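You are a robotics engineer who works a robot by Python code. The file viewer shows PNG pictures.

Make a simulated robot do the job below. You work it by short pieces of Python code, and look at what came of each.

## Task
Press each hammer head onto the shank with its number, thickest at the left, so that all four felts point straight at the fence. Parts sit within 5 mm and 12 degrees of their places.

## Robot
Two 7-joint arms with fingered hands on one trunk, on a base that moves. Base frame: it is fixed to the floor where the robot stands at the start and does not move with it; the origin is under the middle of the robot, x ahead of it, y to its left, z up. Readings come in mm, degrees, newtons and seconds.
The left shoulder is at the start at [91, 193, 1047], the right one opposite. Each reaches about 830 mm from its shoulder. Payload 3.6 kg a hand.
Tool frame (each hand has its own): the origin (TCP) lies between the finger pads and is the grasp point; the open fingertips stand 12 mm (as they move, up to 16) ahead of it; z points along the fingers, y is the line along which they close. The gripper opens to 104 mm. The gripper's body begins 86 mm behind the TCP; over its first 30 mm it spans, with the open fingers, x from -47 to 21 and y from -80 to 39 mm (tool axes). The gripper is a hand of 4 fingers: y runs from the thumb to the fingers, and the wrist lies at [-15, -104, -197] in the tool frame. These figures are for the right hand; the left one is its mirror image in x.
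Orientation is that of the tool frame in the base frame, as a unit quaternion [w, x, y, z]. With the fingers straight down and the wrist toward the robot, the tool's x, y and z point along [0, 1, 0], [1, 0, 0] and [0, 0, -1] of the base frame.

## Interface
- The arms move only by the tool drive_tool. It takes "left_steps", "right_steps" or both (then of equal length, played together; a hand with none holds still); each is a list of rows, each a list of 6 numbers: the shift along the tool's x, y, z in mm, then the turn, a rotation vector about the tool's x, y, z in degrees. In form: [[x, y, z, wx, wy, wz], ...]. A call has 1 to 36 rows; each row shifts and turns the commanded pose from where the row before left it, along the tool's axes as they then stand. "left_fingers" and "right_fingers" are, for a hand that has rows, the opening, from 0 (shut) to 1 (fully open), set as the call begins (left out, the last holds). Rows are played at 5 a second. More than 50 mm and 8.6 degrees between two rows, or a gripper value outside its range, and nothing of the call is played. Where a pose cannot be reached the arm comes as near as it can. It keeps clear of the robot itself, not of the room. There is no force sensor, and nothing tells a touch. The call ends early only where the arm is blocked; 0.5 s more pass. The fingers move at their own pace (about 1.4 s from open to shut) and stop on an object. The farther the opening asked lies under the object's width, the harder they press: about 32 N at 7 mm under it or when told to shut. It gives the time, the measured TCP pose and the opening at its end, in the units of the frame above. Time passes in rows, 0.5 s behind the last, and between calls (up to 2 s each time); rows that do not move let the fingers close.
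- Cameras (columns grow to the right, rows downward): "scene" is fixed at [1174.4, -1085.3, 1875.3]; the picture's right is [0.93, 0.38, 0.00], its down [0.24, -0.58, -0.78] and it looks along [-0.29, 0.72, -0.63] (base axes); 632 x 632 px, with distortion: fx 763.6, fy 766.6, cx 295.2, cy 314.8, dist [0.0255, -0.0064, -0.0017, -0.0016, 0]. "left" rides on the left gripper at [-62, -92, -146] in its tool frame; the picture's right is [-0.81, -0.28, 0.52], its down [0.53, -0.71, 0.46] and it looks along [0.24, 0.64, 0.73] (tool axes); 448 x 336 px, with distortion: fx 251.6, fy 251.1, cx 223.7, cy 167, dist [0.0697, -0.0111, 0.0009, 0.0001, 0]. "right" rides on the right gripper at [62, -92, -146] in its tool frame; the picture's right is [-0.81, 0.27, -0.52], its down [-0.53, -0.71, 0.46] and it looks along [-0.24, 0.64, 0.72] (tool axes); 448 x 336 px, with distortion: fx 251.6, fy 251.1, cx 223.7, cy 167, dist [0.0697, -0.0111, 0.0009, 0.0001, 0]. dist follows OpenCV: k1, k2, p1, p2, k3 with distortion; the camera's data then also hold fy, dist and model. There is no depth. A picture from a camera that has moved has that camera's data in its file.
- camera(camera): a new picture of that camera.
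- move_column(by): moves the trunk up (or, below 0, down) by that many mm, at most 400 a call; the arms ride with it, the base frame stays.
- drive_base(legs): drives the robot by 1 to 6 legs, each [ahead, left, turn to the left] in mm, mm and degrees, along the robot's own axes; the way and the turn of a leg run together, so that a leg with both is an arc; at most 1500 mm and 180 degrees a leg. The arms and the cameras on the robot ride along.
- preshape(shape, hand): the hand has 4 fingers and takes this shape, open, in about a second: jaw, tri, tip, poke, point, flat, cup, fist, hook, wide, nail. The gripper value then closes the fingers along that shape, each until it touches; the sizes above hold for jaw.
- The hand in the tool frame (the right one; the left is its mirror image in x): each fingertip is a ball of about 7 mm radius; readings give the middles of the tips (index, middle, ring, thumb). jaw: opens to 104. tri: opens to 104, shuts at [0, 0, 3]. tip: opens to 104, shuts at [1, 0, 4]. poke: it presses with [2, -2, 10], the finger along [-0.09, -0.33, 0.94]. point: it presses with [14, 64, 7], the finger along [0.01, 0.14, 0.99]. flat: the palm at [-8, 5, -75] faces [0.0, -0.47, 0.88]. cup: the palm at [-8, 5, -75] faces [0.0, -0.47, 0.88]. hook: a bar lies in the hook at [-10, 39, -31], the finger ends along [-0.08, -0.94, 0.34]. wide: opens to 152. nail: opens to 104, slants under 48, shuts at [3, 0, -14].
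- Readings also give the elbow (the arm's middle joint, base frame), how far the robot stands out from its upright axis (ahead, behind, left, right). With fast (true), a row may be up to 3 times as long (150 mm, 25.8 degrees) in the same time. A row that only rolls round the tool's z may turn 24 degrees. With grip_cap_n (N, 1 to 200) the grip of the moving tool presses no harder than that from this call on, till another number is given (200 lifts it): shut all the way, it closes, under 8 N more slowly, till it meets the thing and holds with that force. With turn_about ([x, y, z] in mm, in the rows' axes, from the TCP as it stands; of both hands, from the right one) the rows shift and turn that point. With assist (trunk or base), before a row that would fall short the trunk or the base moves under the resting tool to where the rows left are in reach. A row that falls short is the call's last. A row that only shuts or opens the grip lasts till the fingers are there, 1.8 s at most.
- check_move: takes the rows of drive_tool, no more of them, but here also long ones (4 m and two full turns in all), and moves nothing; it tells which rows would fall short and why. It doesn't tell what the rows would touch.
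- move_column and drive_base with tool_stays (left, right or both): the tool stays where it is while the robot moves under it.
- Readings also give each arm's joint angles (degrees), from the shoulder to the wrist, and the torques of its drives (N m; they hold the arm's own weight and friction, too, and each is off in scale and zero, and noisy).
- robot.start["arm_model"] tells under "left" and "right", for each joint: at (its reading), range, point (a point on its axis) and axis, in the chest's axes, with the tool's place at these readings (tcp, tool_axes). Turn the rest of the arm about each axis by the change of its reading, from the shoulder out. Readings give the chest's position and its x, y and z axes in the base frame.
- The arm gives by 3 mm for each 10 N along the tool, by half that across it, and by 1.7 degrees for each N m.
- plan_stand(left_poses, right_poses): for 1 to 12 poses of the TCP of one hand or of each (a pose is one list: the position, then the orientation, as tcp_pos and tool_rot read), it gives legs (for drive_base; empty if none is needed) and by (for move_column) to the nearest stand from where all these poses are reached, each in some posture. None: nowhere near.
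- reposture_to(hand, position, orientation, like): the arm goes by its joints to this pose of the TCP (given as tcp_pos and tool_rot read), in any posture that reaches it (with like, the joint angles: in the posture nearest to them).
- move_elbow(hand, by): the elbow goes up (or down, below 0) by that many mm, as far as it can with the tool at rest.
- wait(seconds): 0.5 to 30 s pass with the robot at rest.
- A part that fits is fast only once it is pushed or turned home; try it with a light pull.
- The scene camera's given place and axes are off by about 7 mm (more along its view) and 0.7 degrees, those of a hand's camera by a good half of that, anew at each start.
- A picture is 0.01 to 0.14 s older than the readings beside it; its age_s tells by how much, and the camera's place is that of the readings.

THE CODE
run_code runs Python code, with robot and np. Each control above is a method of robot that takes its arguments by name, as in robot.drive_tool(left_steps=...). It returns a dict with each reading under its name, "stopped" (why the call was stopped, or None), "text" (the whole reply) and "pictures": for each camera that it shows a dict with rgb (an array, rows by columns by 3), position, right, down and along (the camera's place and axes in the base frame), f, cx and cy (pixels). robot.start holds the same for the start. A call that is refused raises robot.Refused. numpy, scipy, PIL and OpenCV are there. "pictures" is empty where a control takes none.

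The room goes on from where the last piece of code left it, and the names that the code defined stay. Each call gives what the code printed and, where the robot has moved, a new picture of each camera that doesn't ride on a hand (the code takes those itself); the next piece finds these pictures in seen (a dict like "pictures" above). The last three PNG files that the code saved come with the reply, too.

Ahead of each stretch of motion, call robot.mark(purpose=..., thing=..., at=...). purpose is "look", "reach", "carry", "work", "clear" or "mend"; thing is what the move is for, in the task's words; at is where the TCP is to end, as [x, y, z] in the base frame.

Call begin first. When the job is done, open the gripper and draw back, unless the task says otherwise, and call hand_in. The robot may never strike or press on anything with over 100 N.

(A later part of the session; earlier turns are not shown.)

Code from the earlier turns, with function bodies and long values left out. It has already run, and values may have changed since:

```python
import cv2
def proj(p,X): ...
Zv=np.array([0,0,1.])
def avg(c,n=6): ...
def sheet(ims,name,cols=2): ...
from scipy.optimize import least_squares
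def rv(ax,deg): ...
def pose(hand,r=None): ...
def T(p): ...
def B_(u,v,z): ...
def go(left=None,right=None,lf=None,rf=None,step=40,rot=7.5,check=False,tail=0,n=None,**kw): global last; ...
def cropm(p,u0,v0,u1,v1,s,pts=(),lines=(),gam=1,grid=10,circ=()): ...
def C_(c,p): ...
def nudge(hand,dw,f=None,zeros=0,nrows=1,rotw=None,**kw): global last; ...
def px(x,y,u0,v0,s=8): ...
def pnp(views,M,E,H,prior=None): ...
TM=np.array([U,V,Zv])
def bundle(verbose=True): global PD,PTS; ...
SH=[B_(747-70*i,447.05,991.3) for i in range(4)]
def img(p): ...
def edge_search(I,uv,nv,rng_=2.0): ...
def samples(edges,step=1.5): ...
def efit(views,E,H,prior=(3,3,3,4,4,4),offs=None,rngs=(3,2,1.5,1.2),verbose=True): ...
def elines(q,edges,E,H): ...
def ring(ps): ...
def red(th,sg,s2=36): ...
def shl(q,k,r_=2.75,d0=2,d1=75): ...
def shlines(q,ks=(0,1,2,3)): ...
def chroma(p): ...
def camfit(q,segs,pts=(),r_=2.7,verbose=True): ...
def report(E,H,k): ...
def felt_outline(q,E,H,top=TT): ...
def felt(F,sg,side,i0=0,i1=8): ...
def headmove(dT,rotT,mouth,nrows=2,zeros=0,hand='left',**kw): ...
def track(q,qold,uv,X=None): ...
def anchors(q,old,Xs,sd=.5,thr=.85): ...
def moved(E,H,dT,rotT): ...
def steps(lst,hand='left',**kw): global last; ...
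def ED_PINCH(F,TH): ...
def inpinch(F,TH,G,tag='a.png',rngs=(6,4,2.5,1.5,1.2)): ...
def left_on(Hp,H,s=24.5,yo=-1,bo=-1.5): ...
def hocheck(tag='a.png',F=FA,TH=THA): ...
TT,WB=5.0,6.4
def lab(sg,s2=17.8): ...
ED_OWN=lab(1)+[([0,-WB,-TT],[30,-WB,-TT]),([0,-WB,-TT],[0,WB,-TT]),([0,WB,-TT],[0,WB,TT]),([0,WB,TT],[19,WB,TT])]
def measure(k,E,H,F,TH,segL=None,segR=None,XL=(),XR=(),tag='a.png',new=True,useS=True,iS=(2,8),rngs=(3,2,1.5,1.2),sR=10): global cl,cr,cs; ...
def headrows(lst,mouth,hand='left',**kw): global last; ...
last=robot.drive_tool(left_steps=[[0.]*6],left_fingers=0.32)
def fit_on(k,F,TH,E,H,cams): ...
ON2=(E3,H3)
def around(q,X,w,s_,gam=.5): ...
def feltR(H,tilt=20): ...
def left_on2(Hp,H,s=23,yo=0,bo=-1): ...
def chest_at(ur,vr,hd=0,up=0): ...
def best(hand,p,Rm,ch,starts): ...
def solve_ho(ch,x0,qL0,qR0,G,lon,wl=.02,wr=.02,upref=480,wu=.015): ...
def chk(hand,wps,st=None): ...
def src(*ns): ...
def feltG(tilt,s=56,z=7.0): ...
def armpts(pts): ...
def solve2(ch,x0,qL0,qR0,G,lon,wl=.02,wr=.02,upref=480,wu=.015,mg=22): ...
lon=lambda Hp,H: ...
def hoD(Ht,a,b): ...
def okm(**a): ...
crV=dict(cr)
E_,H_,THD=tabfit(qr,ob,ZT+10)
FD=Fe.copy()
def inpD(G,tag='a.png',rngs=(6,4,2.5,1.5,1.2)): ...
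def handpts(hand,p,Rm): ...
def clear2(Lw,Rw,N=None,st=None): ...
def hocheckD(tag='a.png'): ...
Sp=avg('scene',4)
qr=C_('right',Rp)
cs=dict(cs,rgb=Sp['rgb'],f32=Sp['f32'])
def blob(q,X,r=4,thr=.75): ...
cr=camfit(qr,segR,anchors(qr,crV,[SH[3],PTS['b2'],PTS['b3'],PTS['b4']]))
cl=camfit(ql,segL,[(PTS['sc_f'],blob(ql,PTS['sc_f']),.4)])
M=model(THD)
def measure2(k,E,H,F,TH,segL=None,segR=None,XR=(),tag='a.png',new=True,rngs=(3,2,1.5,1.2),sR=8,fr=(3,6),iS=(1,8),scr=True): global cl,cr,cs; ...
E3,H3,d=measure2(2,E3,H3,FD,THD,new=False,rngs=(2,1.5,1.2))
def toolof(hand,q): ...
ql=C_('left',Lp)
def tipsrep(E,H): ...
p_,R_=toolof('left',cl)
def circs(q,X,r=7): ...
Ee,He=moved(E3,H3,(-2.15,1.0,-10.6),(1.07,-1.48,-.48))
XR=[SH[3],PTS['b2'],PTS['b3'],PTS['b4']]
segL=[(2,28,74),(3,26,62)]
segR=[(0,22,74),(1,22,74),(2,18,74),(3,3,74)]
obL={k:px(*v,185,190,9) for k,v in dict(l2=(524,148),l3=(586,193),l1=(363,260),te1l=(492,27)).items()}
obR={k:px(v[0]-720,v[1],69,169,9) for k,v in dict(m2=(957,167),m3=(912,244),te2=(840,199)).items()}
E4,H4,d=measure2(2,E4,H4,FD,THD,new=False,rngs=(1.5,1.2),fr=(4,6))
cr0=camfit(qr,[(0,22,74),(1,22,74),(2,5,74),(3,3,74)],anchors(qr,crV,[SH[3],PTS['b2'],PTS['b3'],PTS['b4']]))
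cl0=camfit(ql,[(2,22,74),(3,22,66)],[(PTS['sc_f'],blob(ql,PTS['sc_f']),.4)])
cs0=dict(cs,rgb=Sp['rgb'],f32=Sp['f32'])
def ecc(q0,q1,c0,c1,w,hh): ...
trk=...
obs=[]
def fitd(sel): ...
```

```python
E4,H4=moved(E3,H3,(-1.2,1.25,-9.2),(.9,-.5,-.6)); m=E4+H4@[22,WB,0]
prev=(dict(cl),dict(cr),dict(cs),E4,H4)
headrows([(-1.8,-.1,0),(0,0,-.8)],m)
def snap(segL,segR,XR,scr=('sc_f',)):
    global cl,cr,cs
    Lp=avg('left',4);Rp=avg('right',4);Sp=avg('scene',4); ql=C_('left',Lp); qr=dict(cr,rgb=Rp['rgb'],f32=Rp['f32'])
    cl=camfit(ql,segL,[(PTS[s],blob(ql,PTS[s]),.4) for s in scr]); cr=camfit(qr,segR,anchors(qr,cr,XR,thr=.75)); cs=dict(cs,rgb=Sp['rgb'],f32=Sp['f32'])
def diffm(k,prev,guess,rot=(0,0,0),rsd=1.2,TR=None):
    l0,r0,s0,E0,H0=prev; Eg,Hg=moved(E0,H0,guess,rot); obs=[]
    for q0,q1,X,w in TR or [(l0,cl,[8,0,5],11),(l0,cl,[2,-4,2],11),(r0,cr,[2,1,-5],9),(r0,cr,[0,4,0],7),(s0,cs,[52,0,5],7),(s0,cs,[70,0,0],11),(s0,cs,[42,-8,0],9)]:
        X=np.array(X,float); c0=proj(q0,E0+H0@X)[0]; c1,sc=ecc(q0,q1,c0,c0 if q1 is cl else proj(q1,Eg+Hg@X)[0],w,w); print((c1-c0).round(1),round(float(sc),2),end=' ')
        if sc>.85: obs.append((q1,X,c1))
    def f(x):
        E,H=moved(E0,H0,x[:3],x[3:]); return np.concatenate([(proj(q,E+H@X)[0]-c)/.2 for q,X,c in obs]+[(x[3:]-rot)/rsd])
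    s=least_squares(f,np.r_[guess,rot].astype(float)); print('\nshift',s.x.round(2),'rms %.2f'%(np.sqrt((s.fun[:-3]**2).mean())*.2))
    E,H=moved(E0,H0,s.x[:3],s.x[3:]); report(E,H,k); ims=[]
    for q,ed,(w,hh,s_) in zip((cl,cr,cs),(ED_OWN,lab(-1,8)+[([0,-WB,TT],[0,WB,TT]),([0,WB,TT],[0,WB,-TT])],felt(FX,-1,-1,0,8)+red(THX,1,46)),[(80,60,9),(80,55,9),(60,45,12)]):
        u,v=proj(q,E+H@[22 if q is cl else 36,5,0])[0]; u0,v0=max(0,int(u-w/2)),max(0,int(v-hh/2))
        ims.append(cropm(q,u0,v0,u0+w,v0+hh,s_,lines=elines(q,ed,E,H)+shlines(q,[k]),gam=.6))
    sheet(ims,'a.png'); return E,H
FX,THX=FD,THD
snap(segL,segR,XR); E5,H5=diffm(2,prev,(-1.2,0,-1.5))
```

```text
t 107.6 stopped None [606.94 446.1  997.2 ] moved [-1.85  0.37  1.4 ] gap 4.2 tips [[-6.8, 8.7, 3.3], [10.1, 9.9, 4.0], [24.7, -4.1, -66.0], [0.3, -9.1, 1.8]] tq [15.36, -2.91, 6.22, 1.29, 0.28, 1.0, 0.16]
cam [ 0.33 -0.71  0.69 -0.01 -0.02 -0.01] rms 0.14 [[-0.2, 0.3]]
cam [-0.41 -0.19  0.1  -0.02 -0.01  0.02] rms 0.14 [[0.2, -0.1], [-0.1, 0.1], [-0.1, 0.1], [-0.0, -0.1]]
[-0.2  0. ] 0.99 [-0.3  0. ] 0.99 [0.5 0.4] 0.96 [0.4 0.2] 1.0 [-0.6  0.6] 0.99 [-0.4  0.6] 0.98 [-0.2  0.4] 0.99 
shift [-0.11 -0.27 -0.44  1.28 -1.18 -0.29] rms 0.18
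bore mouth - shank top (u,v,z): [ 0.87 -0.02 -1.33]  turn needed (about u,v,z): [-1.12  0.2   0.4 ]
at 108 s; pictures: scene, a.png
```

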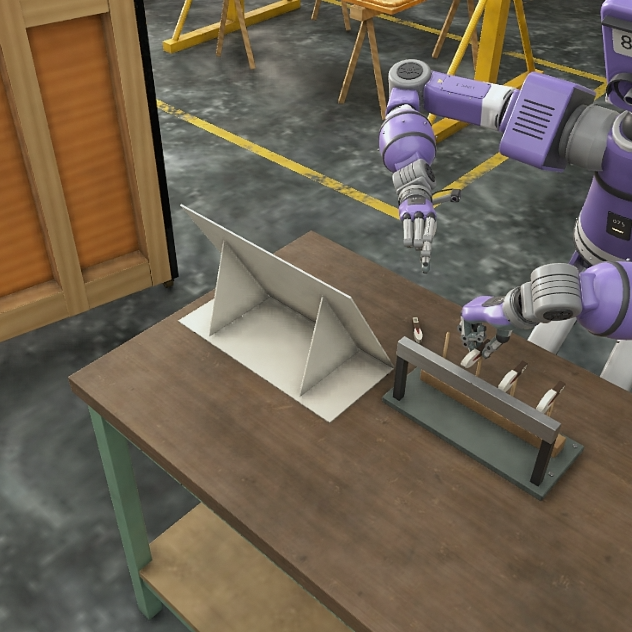

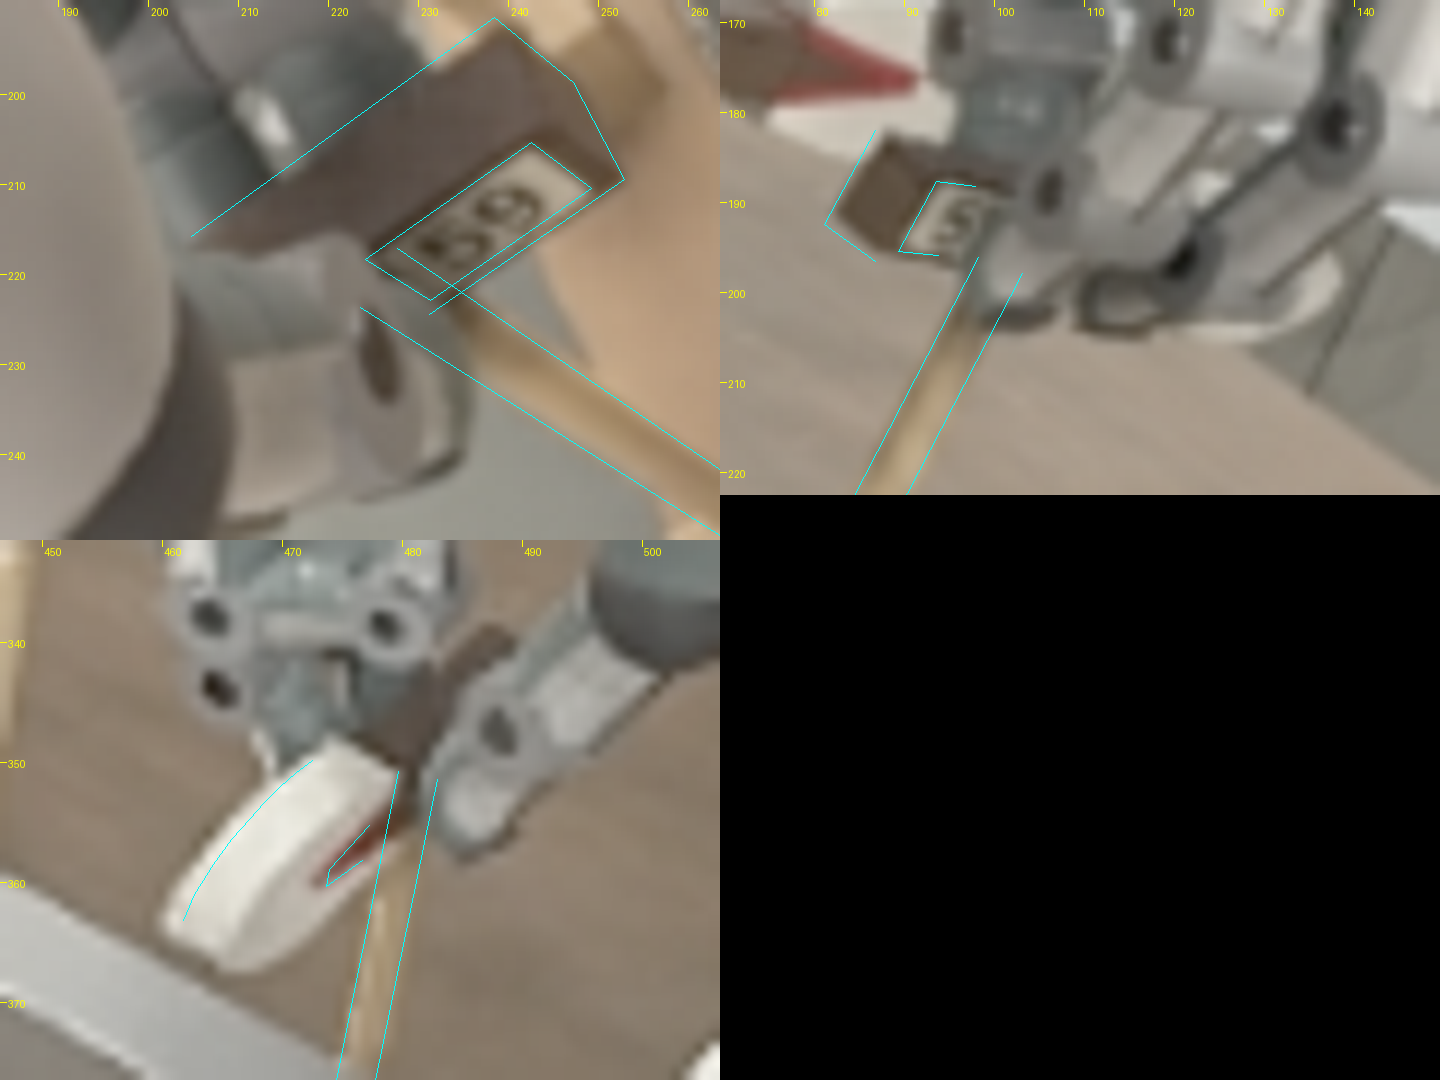

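```python
E5,H5=moved(E5,H5,(-.8,0,-.3),(0,0,0)); m=E5+H5@[22,WB,0]
prev=(dict(cl),dict(cr),dict(cs),E5,H5)
headrows([(.25,0,-2,-.45,0,0)]*5,m)
snap([(2,32,74),(3,28,60)],[(0,22,74),(1,22,74),(2,24,74),(3,3,74)],XR); E6,H6=diffm(2,prev,(0,0,-4.5)); tipsrep(E6,H6)
```

```text
t 109.0 stopped None [606.86 446.61 988.5 ] moved [-0.08  0.5  -8.7 ] gap 4.5 tips [[-7.8, 8.9, 2.5], [10.1, 9.9, 4.0], [24.7, -4.1, -66.0], [0.3, -9.1, 1.8]] tq [12.24, -2.08, 4.19, 0.28, -0.23, 0.52, 0.08]
cam [ 0.53  0.35  0.17 -0.04  0.   -0.01] rms 0.23 [[-0.0, 0.2]]
cam [ 0.12 -0.02 -0.35  0.01 -0.    0.01] rms 0.13 [[0.0, -0.0], [0.1, -0.2], [0.4, 0.5], [0.1, 0.1]]
[-0.2  0.5] 0.98 [-0.2  0.5] 0.96 [-3.5  5.7] 0.97 [-3.4  5.7] 1.0 [-0.2  2.2] 0.99 [0.1 1.7] 0.97 [-0.3  2.6] 0.98 
shift [ 0.45  0.15 -6.42 -2.35  0.33 -0.24] rms 0.14
bore mouth - shank top (u,v,z): [ 0.51  0.13 -8.05]  turn needed (about u,v,z): [ 1.24 -0.13  0.64]
E in tool [-21.55   1.74  -1.23] tips [[13.3, 3.4, -8.2], [31.1, 4.6, -10.4], [22.6, 2.9, 9.2]]
at 109 s; pictures: scene, a.png
```

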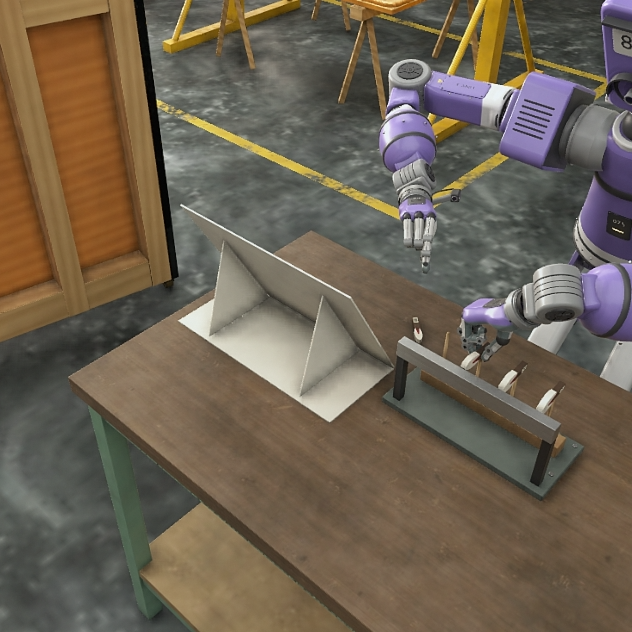

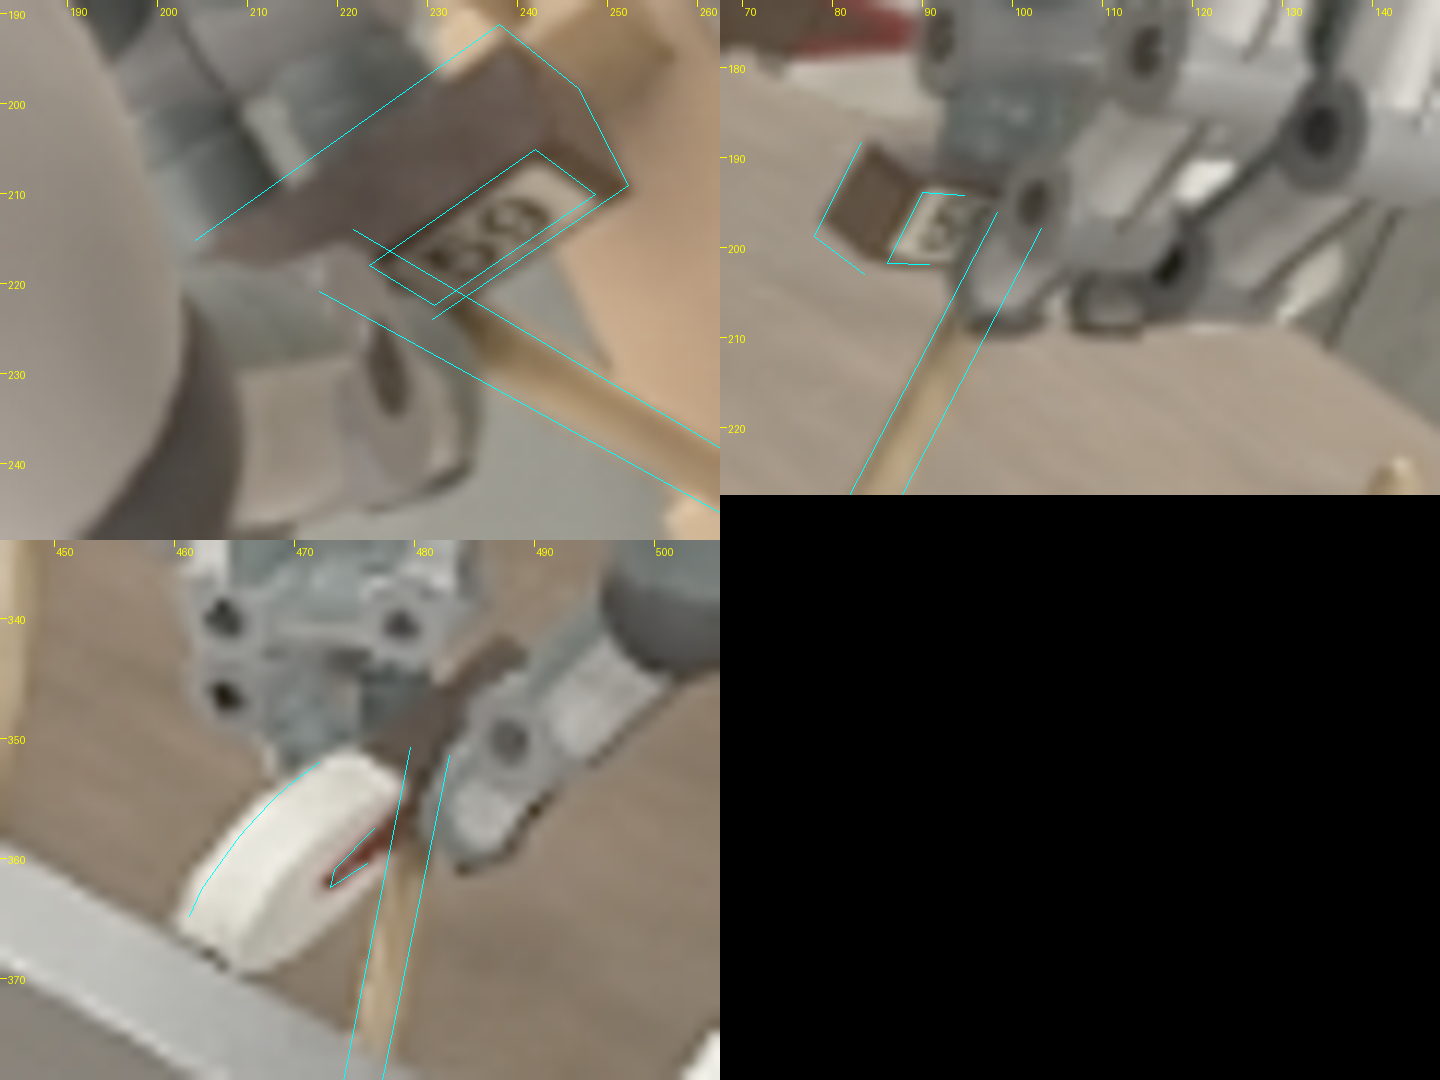

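```python
m=E6+H6@[22,WB,0]; prev=(dict(cl),dict(cr),dict(cs),E6,H6)
headrows([(0,0,-1.5,0,0,.15)]*3,m)
snap([(2,32,74),(3,28,60)],[(0,22,74),(1,22,74),(2,24,74),(3,3,74)],XR); E7,H7=diffm(2,prev,(0,0,-1.5)); tipsrep(E7,H7)
```

```text
t 109.8 stopped None [608.   447.26 989.2 ] moved [1.14 0.65 0.7 ] gap 4.6 tips [[-7.8, 8.9, 2.5], [10.1, 9.9, 4.0], [24.7, -4.1, -66.0], [0.3, -9.1, 1.8]] tq [9.56, -1.67, 2.51, 0.12, -0.82, 0.39, 0.05]
cam [-0.16 -1.16  0.91 -0.   -0.03 -0.02] rms 0.19 [[-0.2, 0.2]]
cam [ 0.41 -0.19 -0.2   0.01 -0.03  0.01] rms 0.16 [[-0.3, 0.2], [0.2, -0.3], [-0.1, -0.1]]
[-0.3 -0.4] 0.99 [-0.4 -0.3] 0.95 [-0.   0.7] 0.99 [0.1 0.7] 1.0 [-0.   0.1] 0.99 [-0.   0.1] 0.99 [-0.   0.2] 0.99 
shift [-0.16 -0.15 -0.32 -0.13  0.04  0.31] rms 0.04
bore mouth - shank top (u,v,z): [ 0.36 -0.02 -8.36]  turn needed (about u,v,z): [ 1.37 -0.16  0.33]
E in tool [-21.54   1.85  -1.67] tips [[13.2, 3.9, -8.2], [31.0, 5.1, -10.5], [22.6, 3.4, 9.2]]
at 110 s; pictures: scene, a.png
```

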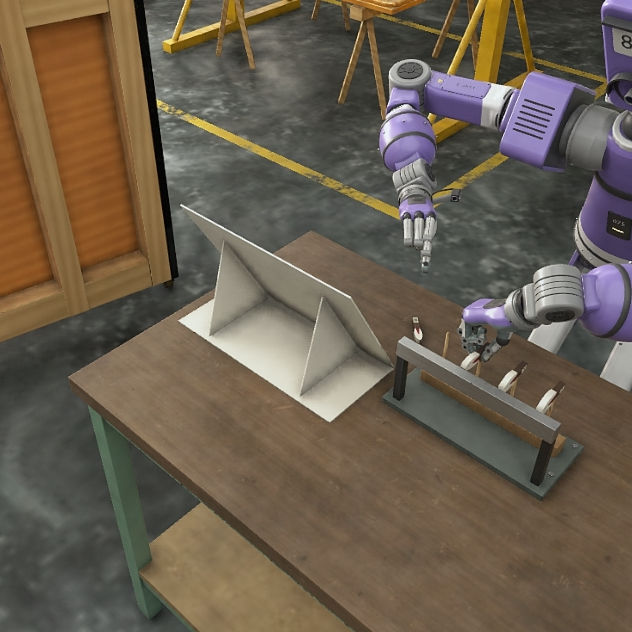

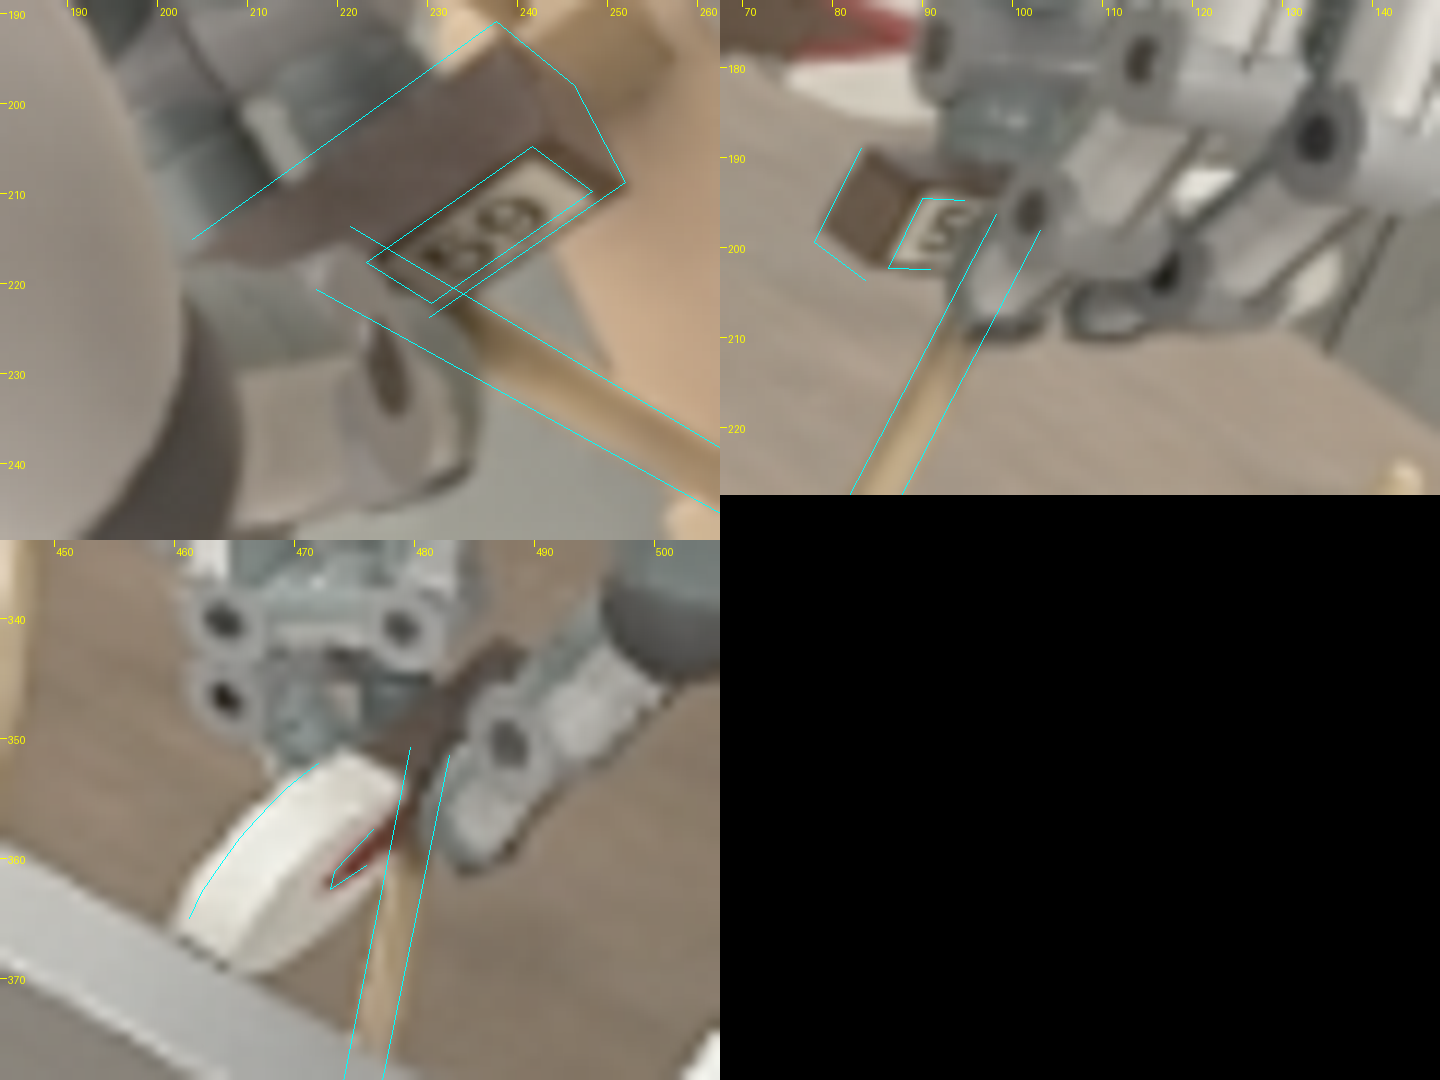

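```python
m=E7+H7@[22,WB,0]; prev=(dict(cl),dict(cr),dict(cs),E7,H7)
headrows([(0,0,4.5,.3,0,0)]*3,m)
snap([(2,32,74),(3,28,60)],[(0,22,74),(1,22,74),(2,24,74),(3,3,74)],XR); E8,H8=diffm(2,prev,(0,0,.5)); tipsrep(E8,H8)
```

```text
t 110.8 stopped None [608.46 446.04 989.7 ] moved [ 0.46 -1.22  0.5 ] gap 4.2 tips [[-7.7, 9.2, 3.6], [10.1, 9.9, 4.0], [24.7, -4.1, -66.0], [0.3, -9.1, 1.8]] tq [19.67, -0.7, 9.67, 1.71, 0.78, 0.94, 0.31]
cam [ 0.26 -0.9   0.62 -0.01 -0.01 -0.02] rms 0.21 [[-0.1, 0.2]]
cam [ 0.19  0.33  0.8  -0.01  0.04 -0.02] rms 0.20 [[0.0, 0.0], [-0.1, 0.1], [0.5, -0.0]]
[2.  0.9] 0.96 [2. 1.] 0.77 [-1.3 -0. ] 0.99 [-1.2 -0. ] 1.0 [ 0.2 -0.5] 0.99 [ 0.3 -0.9] 0.95 [ 0.3 -0.5] 0.99 
shift [ 0.15  0.09  0.23 -1.78  0.02 -0.08] rms 0.04
bore mouth - shank top (u,v,z): [ 0.51  0.07 -8.13]  turn needed (about u,v,z): [ 3.14 -0.18  0.41]
E in tool [-21.74   2.08   1.44] tips [[13.4, 2.5, -8.2], [31.1, 3.5, -10.2], [22.8, 1.3, 9.5]]
at 111 s; pictures: scene, a.png
```

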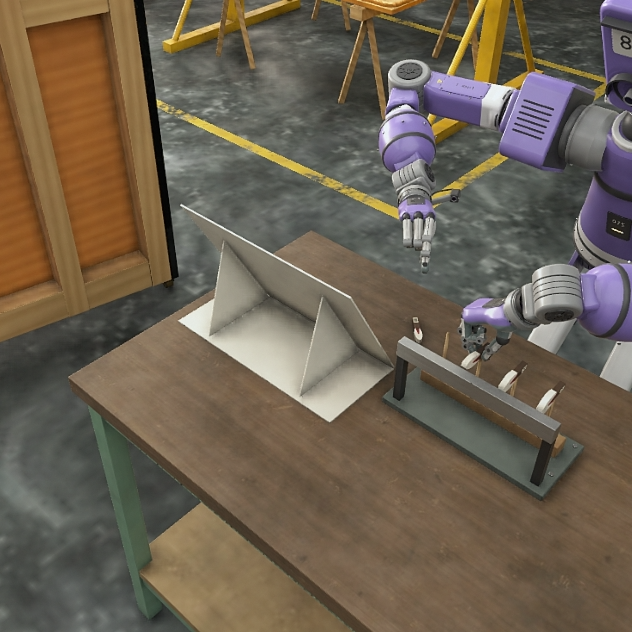

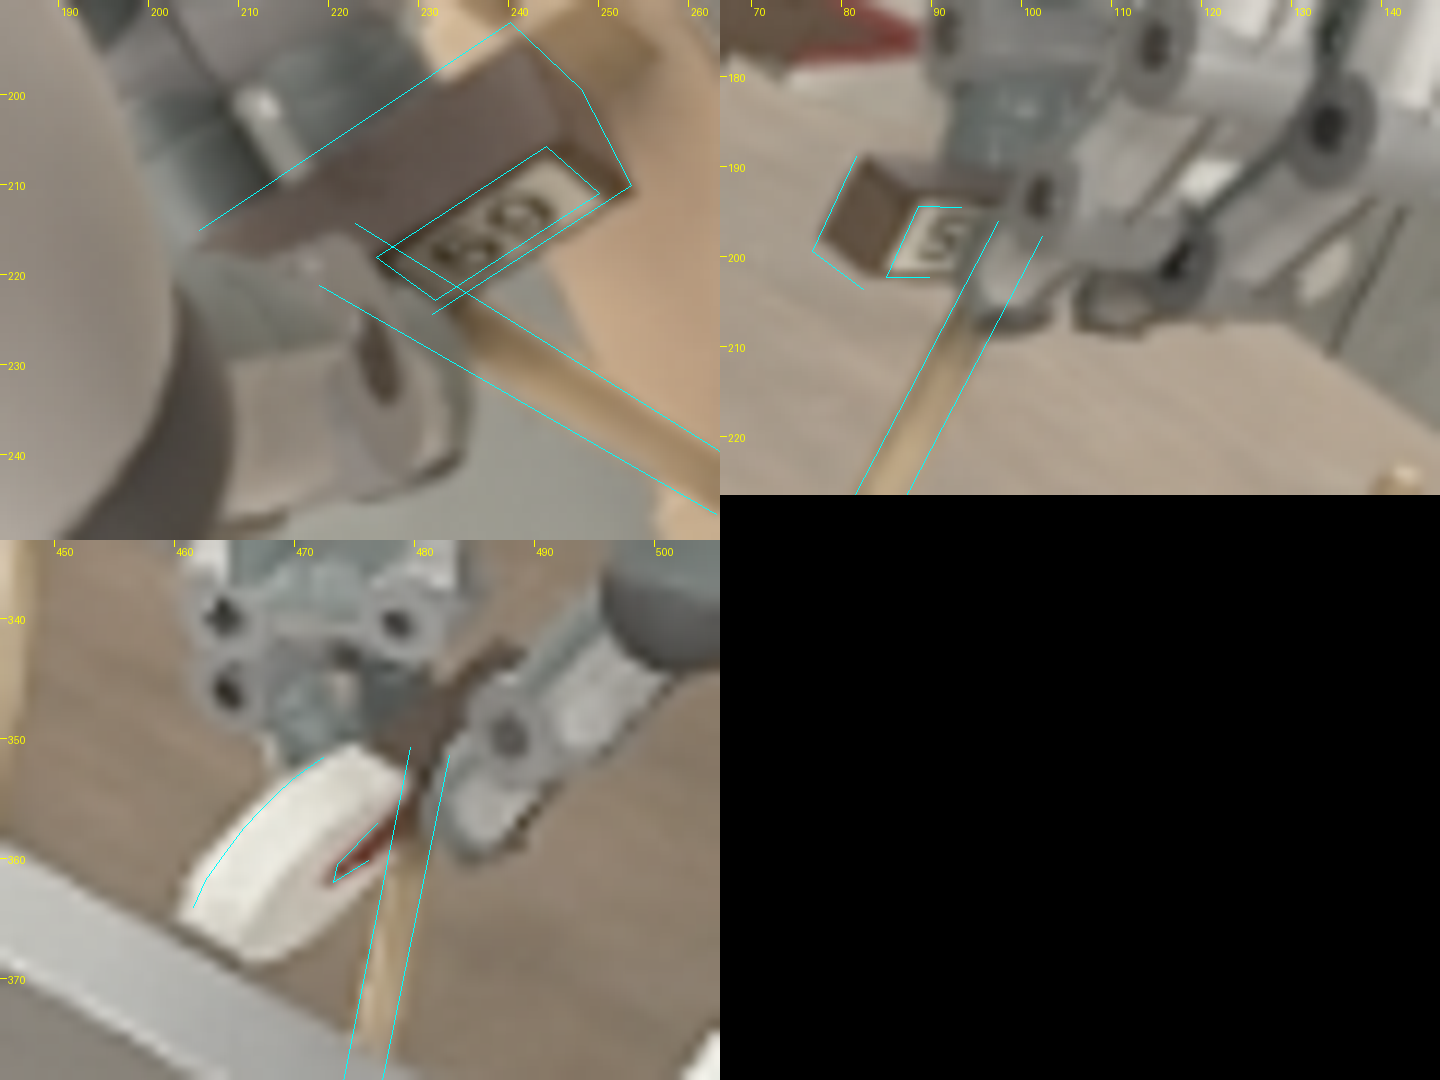

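```python
m=E8+H8@[22,WB,0]
robot.mark(purpose='clear',thing='hammer head 59',at=[float(x) for x in pose('left')[0]+np.array([0,0,50])])
headrows([(0,0,-4.5,1.3,0,0)],m,left_fingers=0,grip_cap_n=5)
nudge('left',[0,0,0],f=0.32,zeros=1)
steps([(0,0,10),(0,0,22),(0,0,20)])
Lp=avg('left',4);Rp=avg('right',4);Sp=avg('scene',4); ql=C_('left',Lp); qr=dict(cr,rgb=Rp['rgb'],f32=Rp['f32']); cs=dict(cs,rgb=Sp['rgb'],f32=Sp['f32'])
cr=camfit(qr,[(0,22,74),(1,22,74),(2,22,74),(3,3,74)],anchors(qr,cr,XR,thr=.75))
cl=camfit(ql,[(2,40,74),(3,4,72)],[(PTS['sc_f'],blob(ql,PTS['sc_f']),.4)])
E9,H9=moved(E8,H8,(-.5,0,-.6),(2,0,0))
E9,H9,ims=fit_on(2,FD,THD,E9,H9,[('l',cl),('r',cr),('s',cs)]); sheet(ims,'a.png')
```

```text
t 111.5 stopped None [606.51 444.98 989.9 ] moved [-1.95 -1.06  0.2 ] gap 4.9 tips [[-9.0, 8.6, 3.1], [9.1, 9.9, 3.4], [25.0, -2.3, -64.7], [2.5, -11.3, 3.3]] tq [17.13, -0.69, 7.08, 1.22, 0.16, 0.71, 0.2]
t 113.0 stopped None left [1097.8, -60.0, 988.3] gap 33.1 tips [[-8.0, 24.0, 3.9], [8.9, 23.8, 4.8], [24.9, -6.5, -55.6], [1.1, -25.4, 3.3]] tq [16.77, -0.89, 7.06, 1.15, 0.29, 0.37, 0.23]
t 114.1 stopped None [ 605.65  446.68 1039.6 ] moved [-0.18  0.47 51.3 ] gap 33.5 tips [[-8.0, 24.0, 3.9], [8.9, 23.8, 4.8], [24.9, -6.5, -55.6], [1.1, -25.4, 3.3]] tq [16.77, -0.86, 7.25, 1.23, 0.3, 0.4, 0.28]
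cam [-0.08  0.27 -0.28 -0.01  0.01  0.03] rms 0.16 [[0.2, -0.2], [0.2, -0.0], [-0.5, 0.4]]
cam [ 1.55 -0.43  0.3  -0.02  0.01 -0.01] rms 0.22 [[-0.1, 0.3]]
rms 0.24 shift [-0.19 -0.14 -0.15] rot [ 1.11  1.89 -0.61] sd [0.14 0.11 0.12] [0.47 0.88 0.32] offs [ 0.    0.   -0.   -0.   -0.    0.   -0.39 -0.08 -0.07]
bore mouth - shank top (u,v,z): [ 0.07  0.63 -8.92]  turn needed (about u,v,z): [-2.89 -4.62  8.12]
at 114 s; pictures: scene, a.png
```

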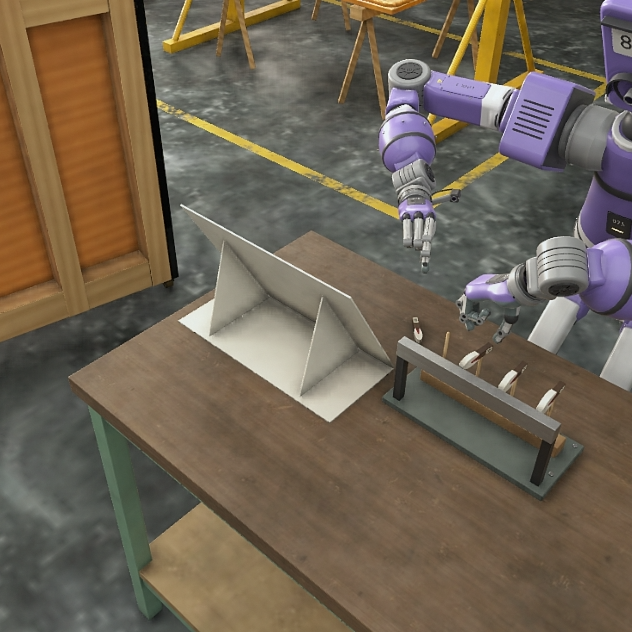

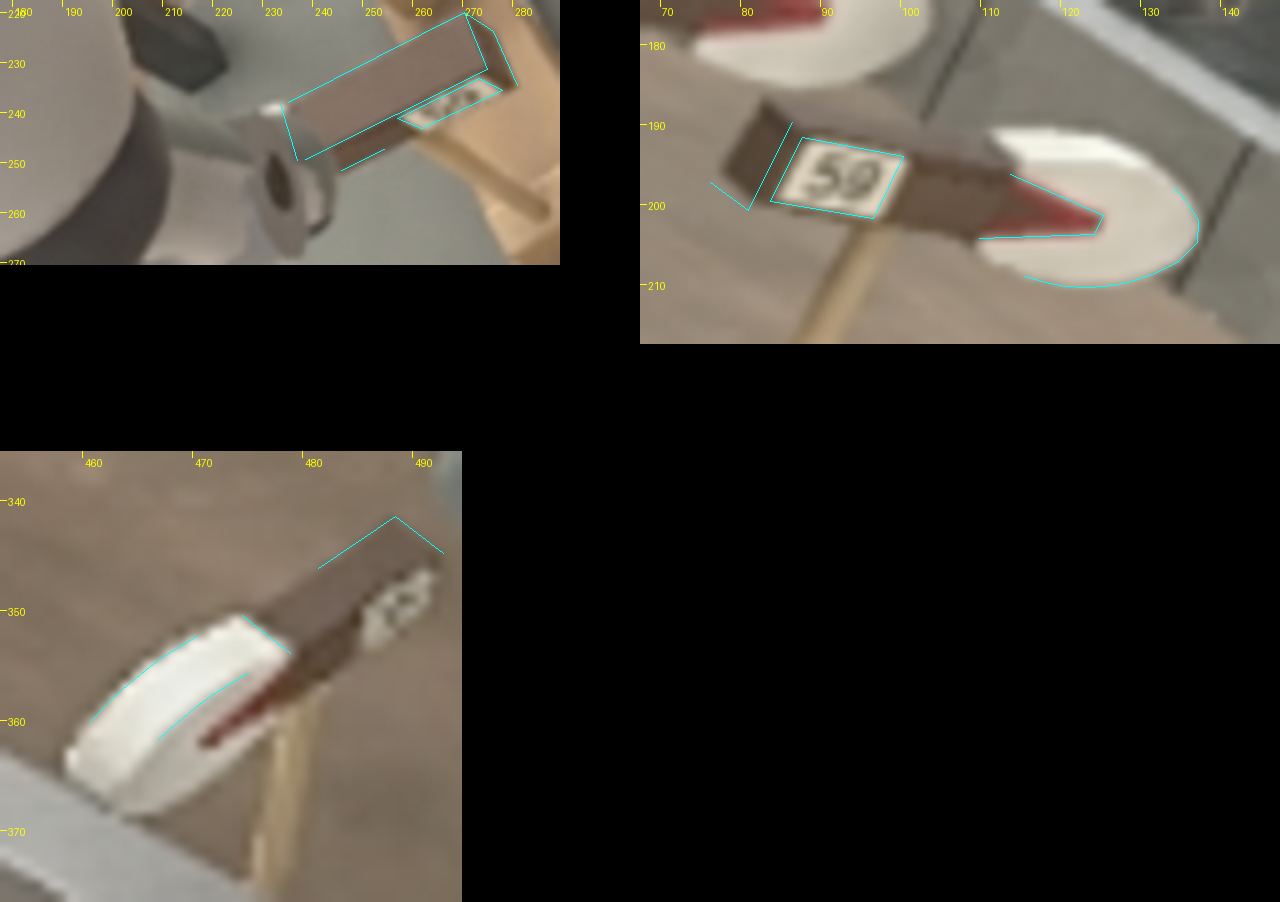

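```python
for i in range(2): E9,H9,ims=fit_on(2,FD,THD,E9,H9,[('l',cl),('r',cr),('s',cs)])
sheet(ims,'a.png')
p_,R_=toolof('left',cl); print('TCP by camera',T(p_),TM@R_, 'reading',T(pose('left')[0]))
print('felt face at s=54',T(E9+H9@[54,1,-5]),'s=37',T(E9+H9@[37,1,-5]),'thumb side s=45',T(E9+H9@[45,1,5]))
print('ON2',ON2 if not isinstance(ON2,tuple) else [T(ON2[0]),TM@ON2[1]])
```

```text
rms 0.23 shift [ 0.01 -0.12  0.06] rot [ 0.84 -0.18  0.19] sd [0.15 0.11 0.11] [0.47 0.86 0.31] offs [ 0.    0.   -0.   -0.   -0.    0.   -0.38 -0.08 -0.08]
bore mouth - shank top (u,v,z): [ 0.34  0.64 -8.85]  turn needed (about u,v,z): [-2.87 -3.39  8.13]
rms 0.22 shift [-0.02  0.04  0.13] rot [-0.09 -0.14  0.07] sd [0.14 0.1  0.12] [0.48 0.86 0.34] offs [ 0.    0.   -0.   -0.   -0.    0.   -0.45 -0.1  -0.1 ]
bore mouth - shank top (u,v,z): [ 0.45  0.65 -8.88]  turn needed (about u,v,z): [-2.98 -3.19  7.93]
TCP by camera [ 607.79  447.3  1040.58] [[-0.08 -1.   -0.02]
 [-1.    0.08  0.01]
 [-0.01  0.02 -1.  ]] reading [ 605.65  446.68 1039.6 ]
felt face at s=54 [598.32 416.44 986.57] s=37 [600.69 433.25 987.38] thumb side s=45 [609.47 423.97 986.41]
ON2 [array([676.16, 469.34, 988.47]), array([[ 0.03, -0.09,  1.  ],
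       [-1.  , -0.01,  0.03],
       [ 0.01, -1.  , -0.09]])]
at 114 s; pictures: a.png
```

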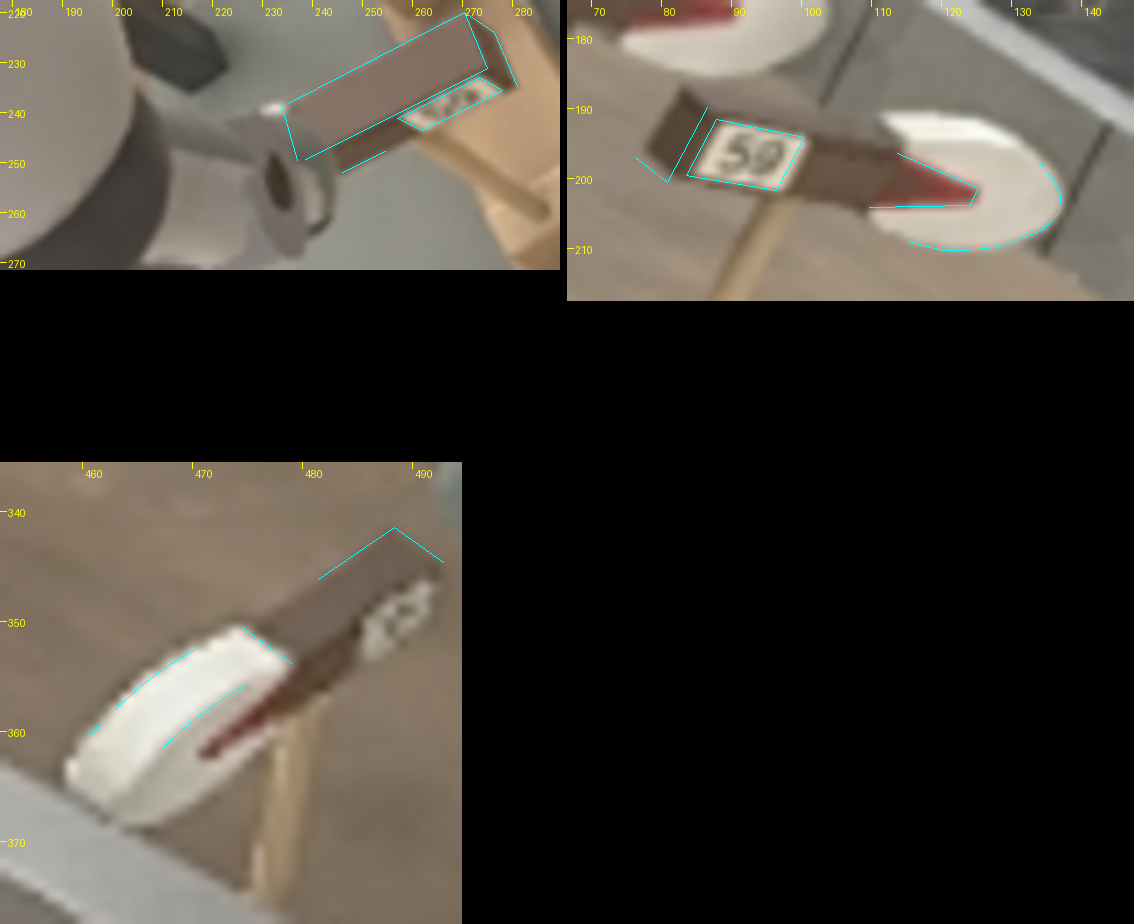

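```python
pl,Rl=pose('left'); Rn=rv(Zv,8)@Rl; off=(p_-pl)*.7
tip=np.array([8.9,21.0,4.6]); pN=B_(587.3,415,985.5)-Rn@tip-off; print(T(pN))
robot.mark(purpose='mend',thing='hammer head 59',at=[float(x) for x in pN])
go(left=[(pN+26*Zv,Rn),(pN,Rn)],lf=0.27,step=18,tail=1)
def look59(E,H,k=2,F=FD,TH=THD,segL=[(2,30,74),(3,25,72)],segR=[(0,22,74),(1,22,74),(2,26,74),(3,3,74)],XR_=None,rngs=(3,2,1.5,1.2)):
    snap(segL,segR,XR_ or XR)
    EL=lab(1)+[([0,-WB,-TT],[25,-WB,-TT]),([0,-WB,-TT],[0,WB,-TT]),([0,WB,-TT],[0,WB,TT]),([0,-WB,TT],[25,-WB,TT]),([0,-WB,-TT],[0,-WB,TT])]
    ES=lab(-1)+[([0,WB,TT],[0,WB,-TT]),([0,-WB,TT],[0,WB,TT])]
    EC=lab(1)+[([0,-WB,-TT],[0,-WB,TT])]+felt(F,-1,-1,0,3)+felt(F,1,1,0,3)
    vs=[(cl,EL),(cr,ES),(cs,EC)]
    E,H,of=efit(vs,E,H,prior=(.7,.7,.7,3,3,3),offs=[0,0,.5],rngs=rngs); report(E,H,k)
    p_,R_=toolof('left',cl); X=p_+np.array(last['left_fingertips'])@R_.T; print('tips',((X[[0,1,3]]-E)@H).round(1).tolist(),T(X[1]))
    ims=[]
    for (q,ed),o,(w,hh,s_) in zip(vs,of,[(100,75,7),(80,55,9),(60,45,12)]):
        u,v=proj(q,E+H@[25 if q is cl else 36,0,0])[0]; u0,v0=max(0,int(u-w/2)),max(0,int(v-hh/2))
        ims.append(cropm(q,u0,v0,u0+w,v0+hh,s_,lines=elines(q,ed,E+o,H)+shlines(q,[k]),circ=circs(q,X[[1]]),gam=.6))
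    sheet(ims,'a.png'); return E,H
E10,H10=look59(E9,H9)
```

```text
[606.35 424.67 988.95]
t 115.6 rows 5 stopped None
left [1090.5  -79.9  990.9] err [-0.14  0.42  1.95] [ 0.15 -0.15 -0.15] gap 29.6 q [108.5, 19.4, -68.9, 63.2, 101.8, -75.4, -47.2] tips [[-8.9, 20.8, 4.3], [8.7, 21.1, 3.8], [24.5, -7.6, -54.8], [-0.2, -21.4, 3.0]]
cam [ 1.14 -0.97 -0.28  0.01  0.01 -0.  ] rms 0.25 [[-0.1, 0.0]]
cam [-0.06 -0.06  0.05  0.01  0.02  0.02] rms 0.18 [[-0.0, 0.2], [0.2, -0.3], [-0.3, -0.3], [0.2, 0.5]]
rms 0.29 shift [ 0.12 -0.23 -0.22] rot [-2.44 -1.02 -1.53] sd [0.15 0.1  0.19] [0.73 1.01 0.45] offs [ 0.    0.   -0.   -0.   -0.    0.   -0.83 -0.03 -0.01]
bore mouth - shank top (u,v,z): [-0.06  0.42 -8.63]  turn needed (about u,v,z): [-1.65 -5.7   6.8 ]
tips [[38.3, 4.8, -20.3], [55.7, 3.8, -17.6], [39.5, -0.0, 22.5]] [585.8  415.98 986.27]
at 116 s; pictures: scene, a.png
```

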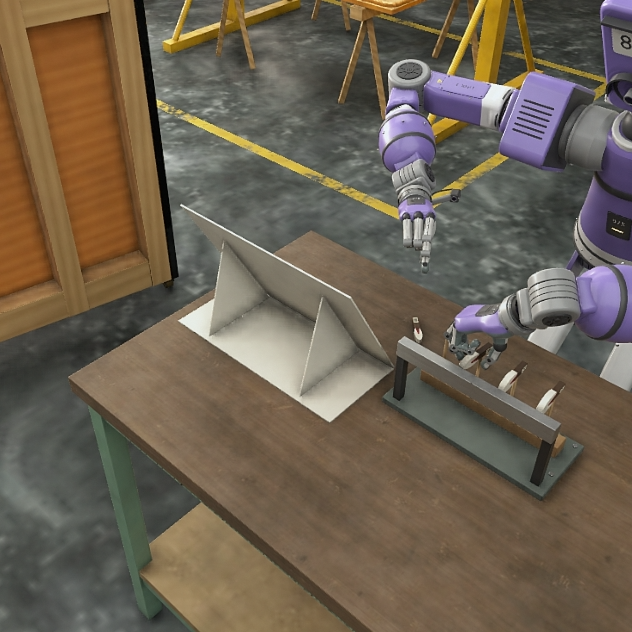

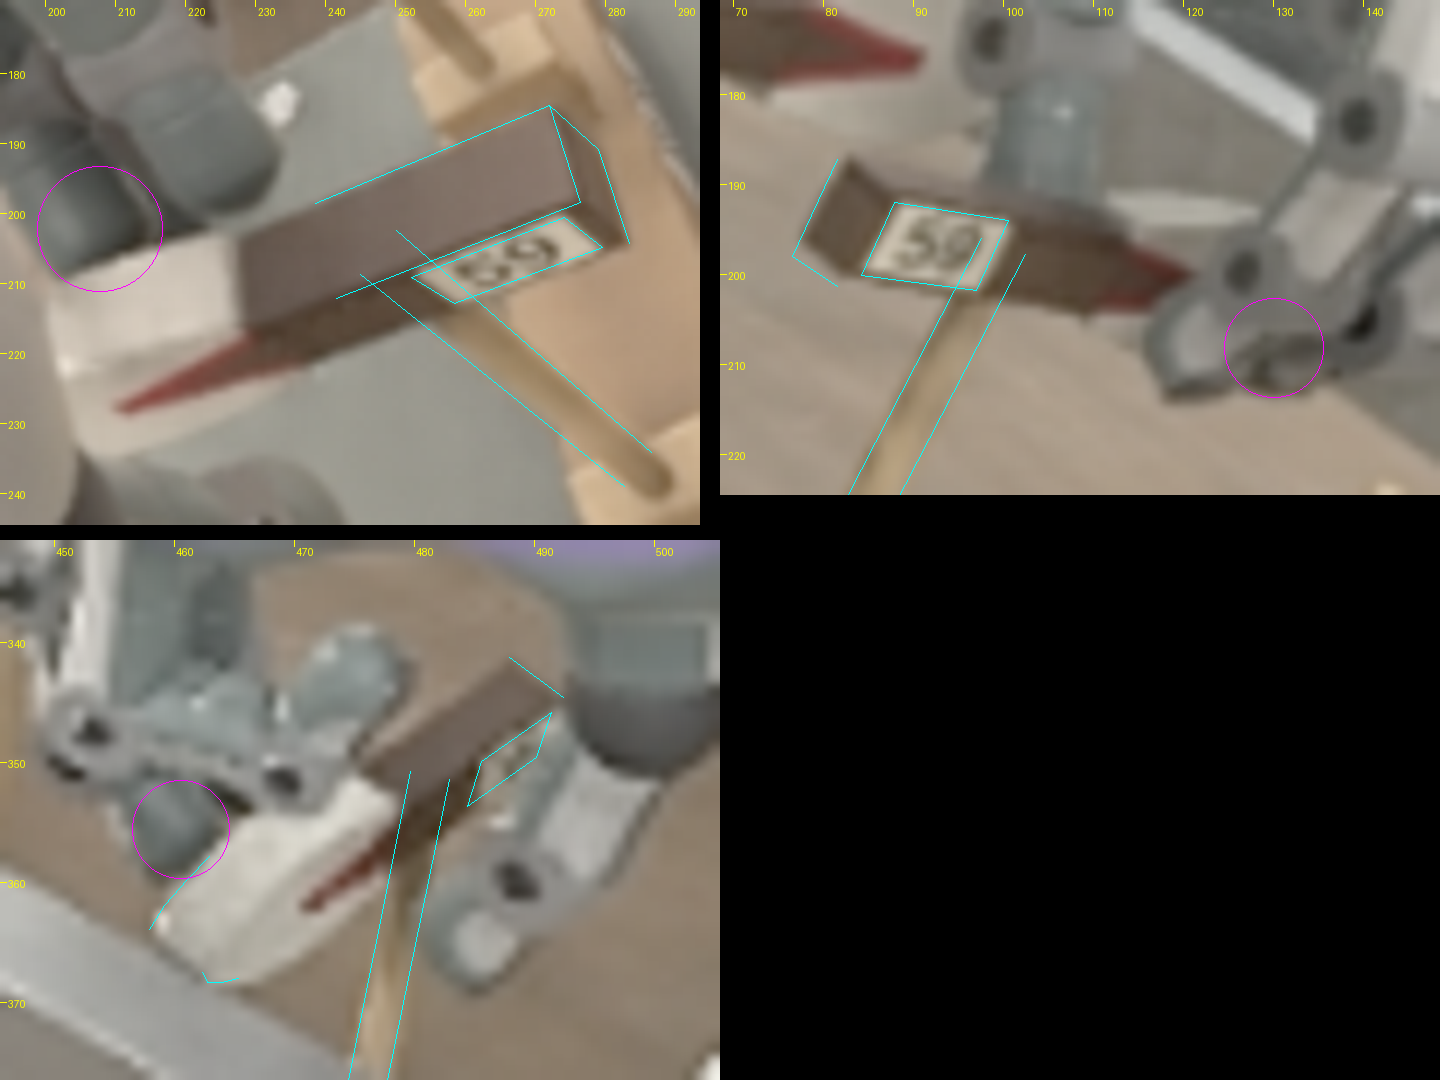

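```python
steps([(5,0,0),(2.6,0,0),(2.4,0,0)])
Eg,Hg=moved(E10,H10,(0,0,0),(0,0,6.5))
E11,H11=look59(Eg,Hg,rngs=(4,3,2,1.5,1.2))
```

```text
t 116.7 stopped None [616.95 425.95 990.9 ] moved [10.88  0.92  0.  ] gap 29.6 tips [[-8.9, 20.8, 4.3], [9.0, 21.8, 3.6], [24.5, -7.6, -54.8], [-0.2, -21.4, 3.0]] tq [16.56, 0.02, 6.49, 1.24, 0.19, 0.07, 0.24]
cam [ 0.57 -0.34  0.13 -0.01 -0.   -0.02] rms 0.17 [[-0.0, 0.1]]
cam [ 0.33  0.11 -0.12 -0.01 -0.02 -0.  ] rms 0.15 [[-0.3, 0.8], [0.4, -0.2], [-0.2, -0.2]]
rms 0.25 shift [ 0.17  0.16 -0.35] rot [-3.9   1.31  0.22] sd [0.17 0.11 0.2 ] [0.82 0.97 0.51] offs [ 0.    0.   -0.   -0.   -0.    0.   -0.58  0.01  0.05]
bore mouth - shank top (u,v,z): [-0.86  0.28 -8.7 ]  turn needed (about u,v,z): [-1.49 -9.69  1.58]
tips [[35.9, 3.7, -11.2], [53.8, 2.6, -10.7], [40.6, -4.0, 30.9]] [595.28 415.73 987.41]
at 117 s; pictures: scene, a.png
```

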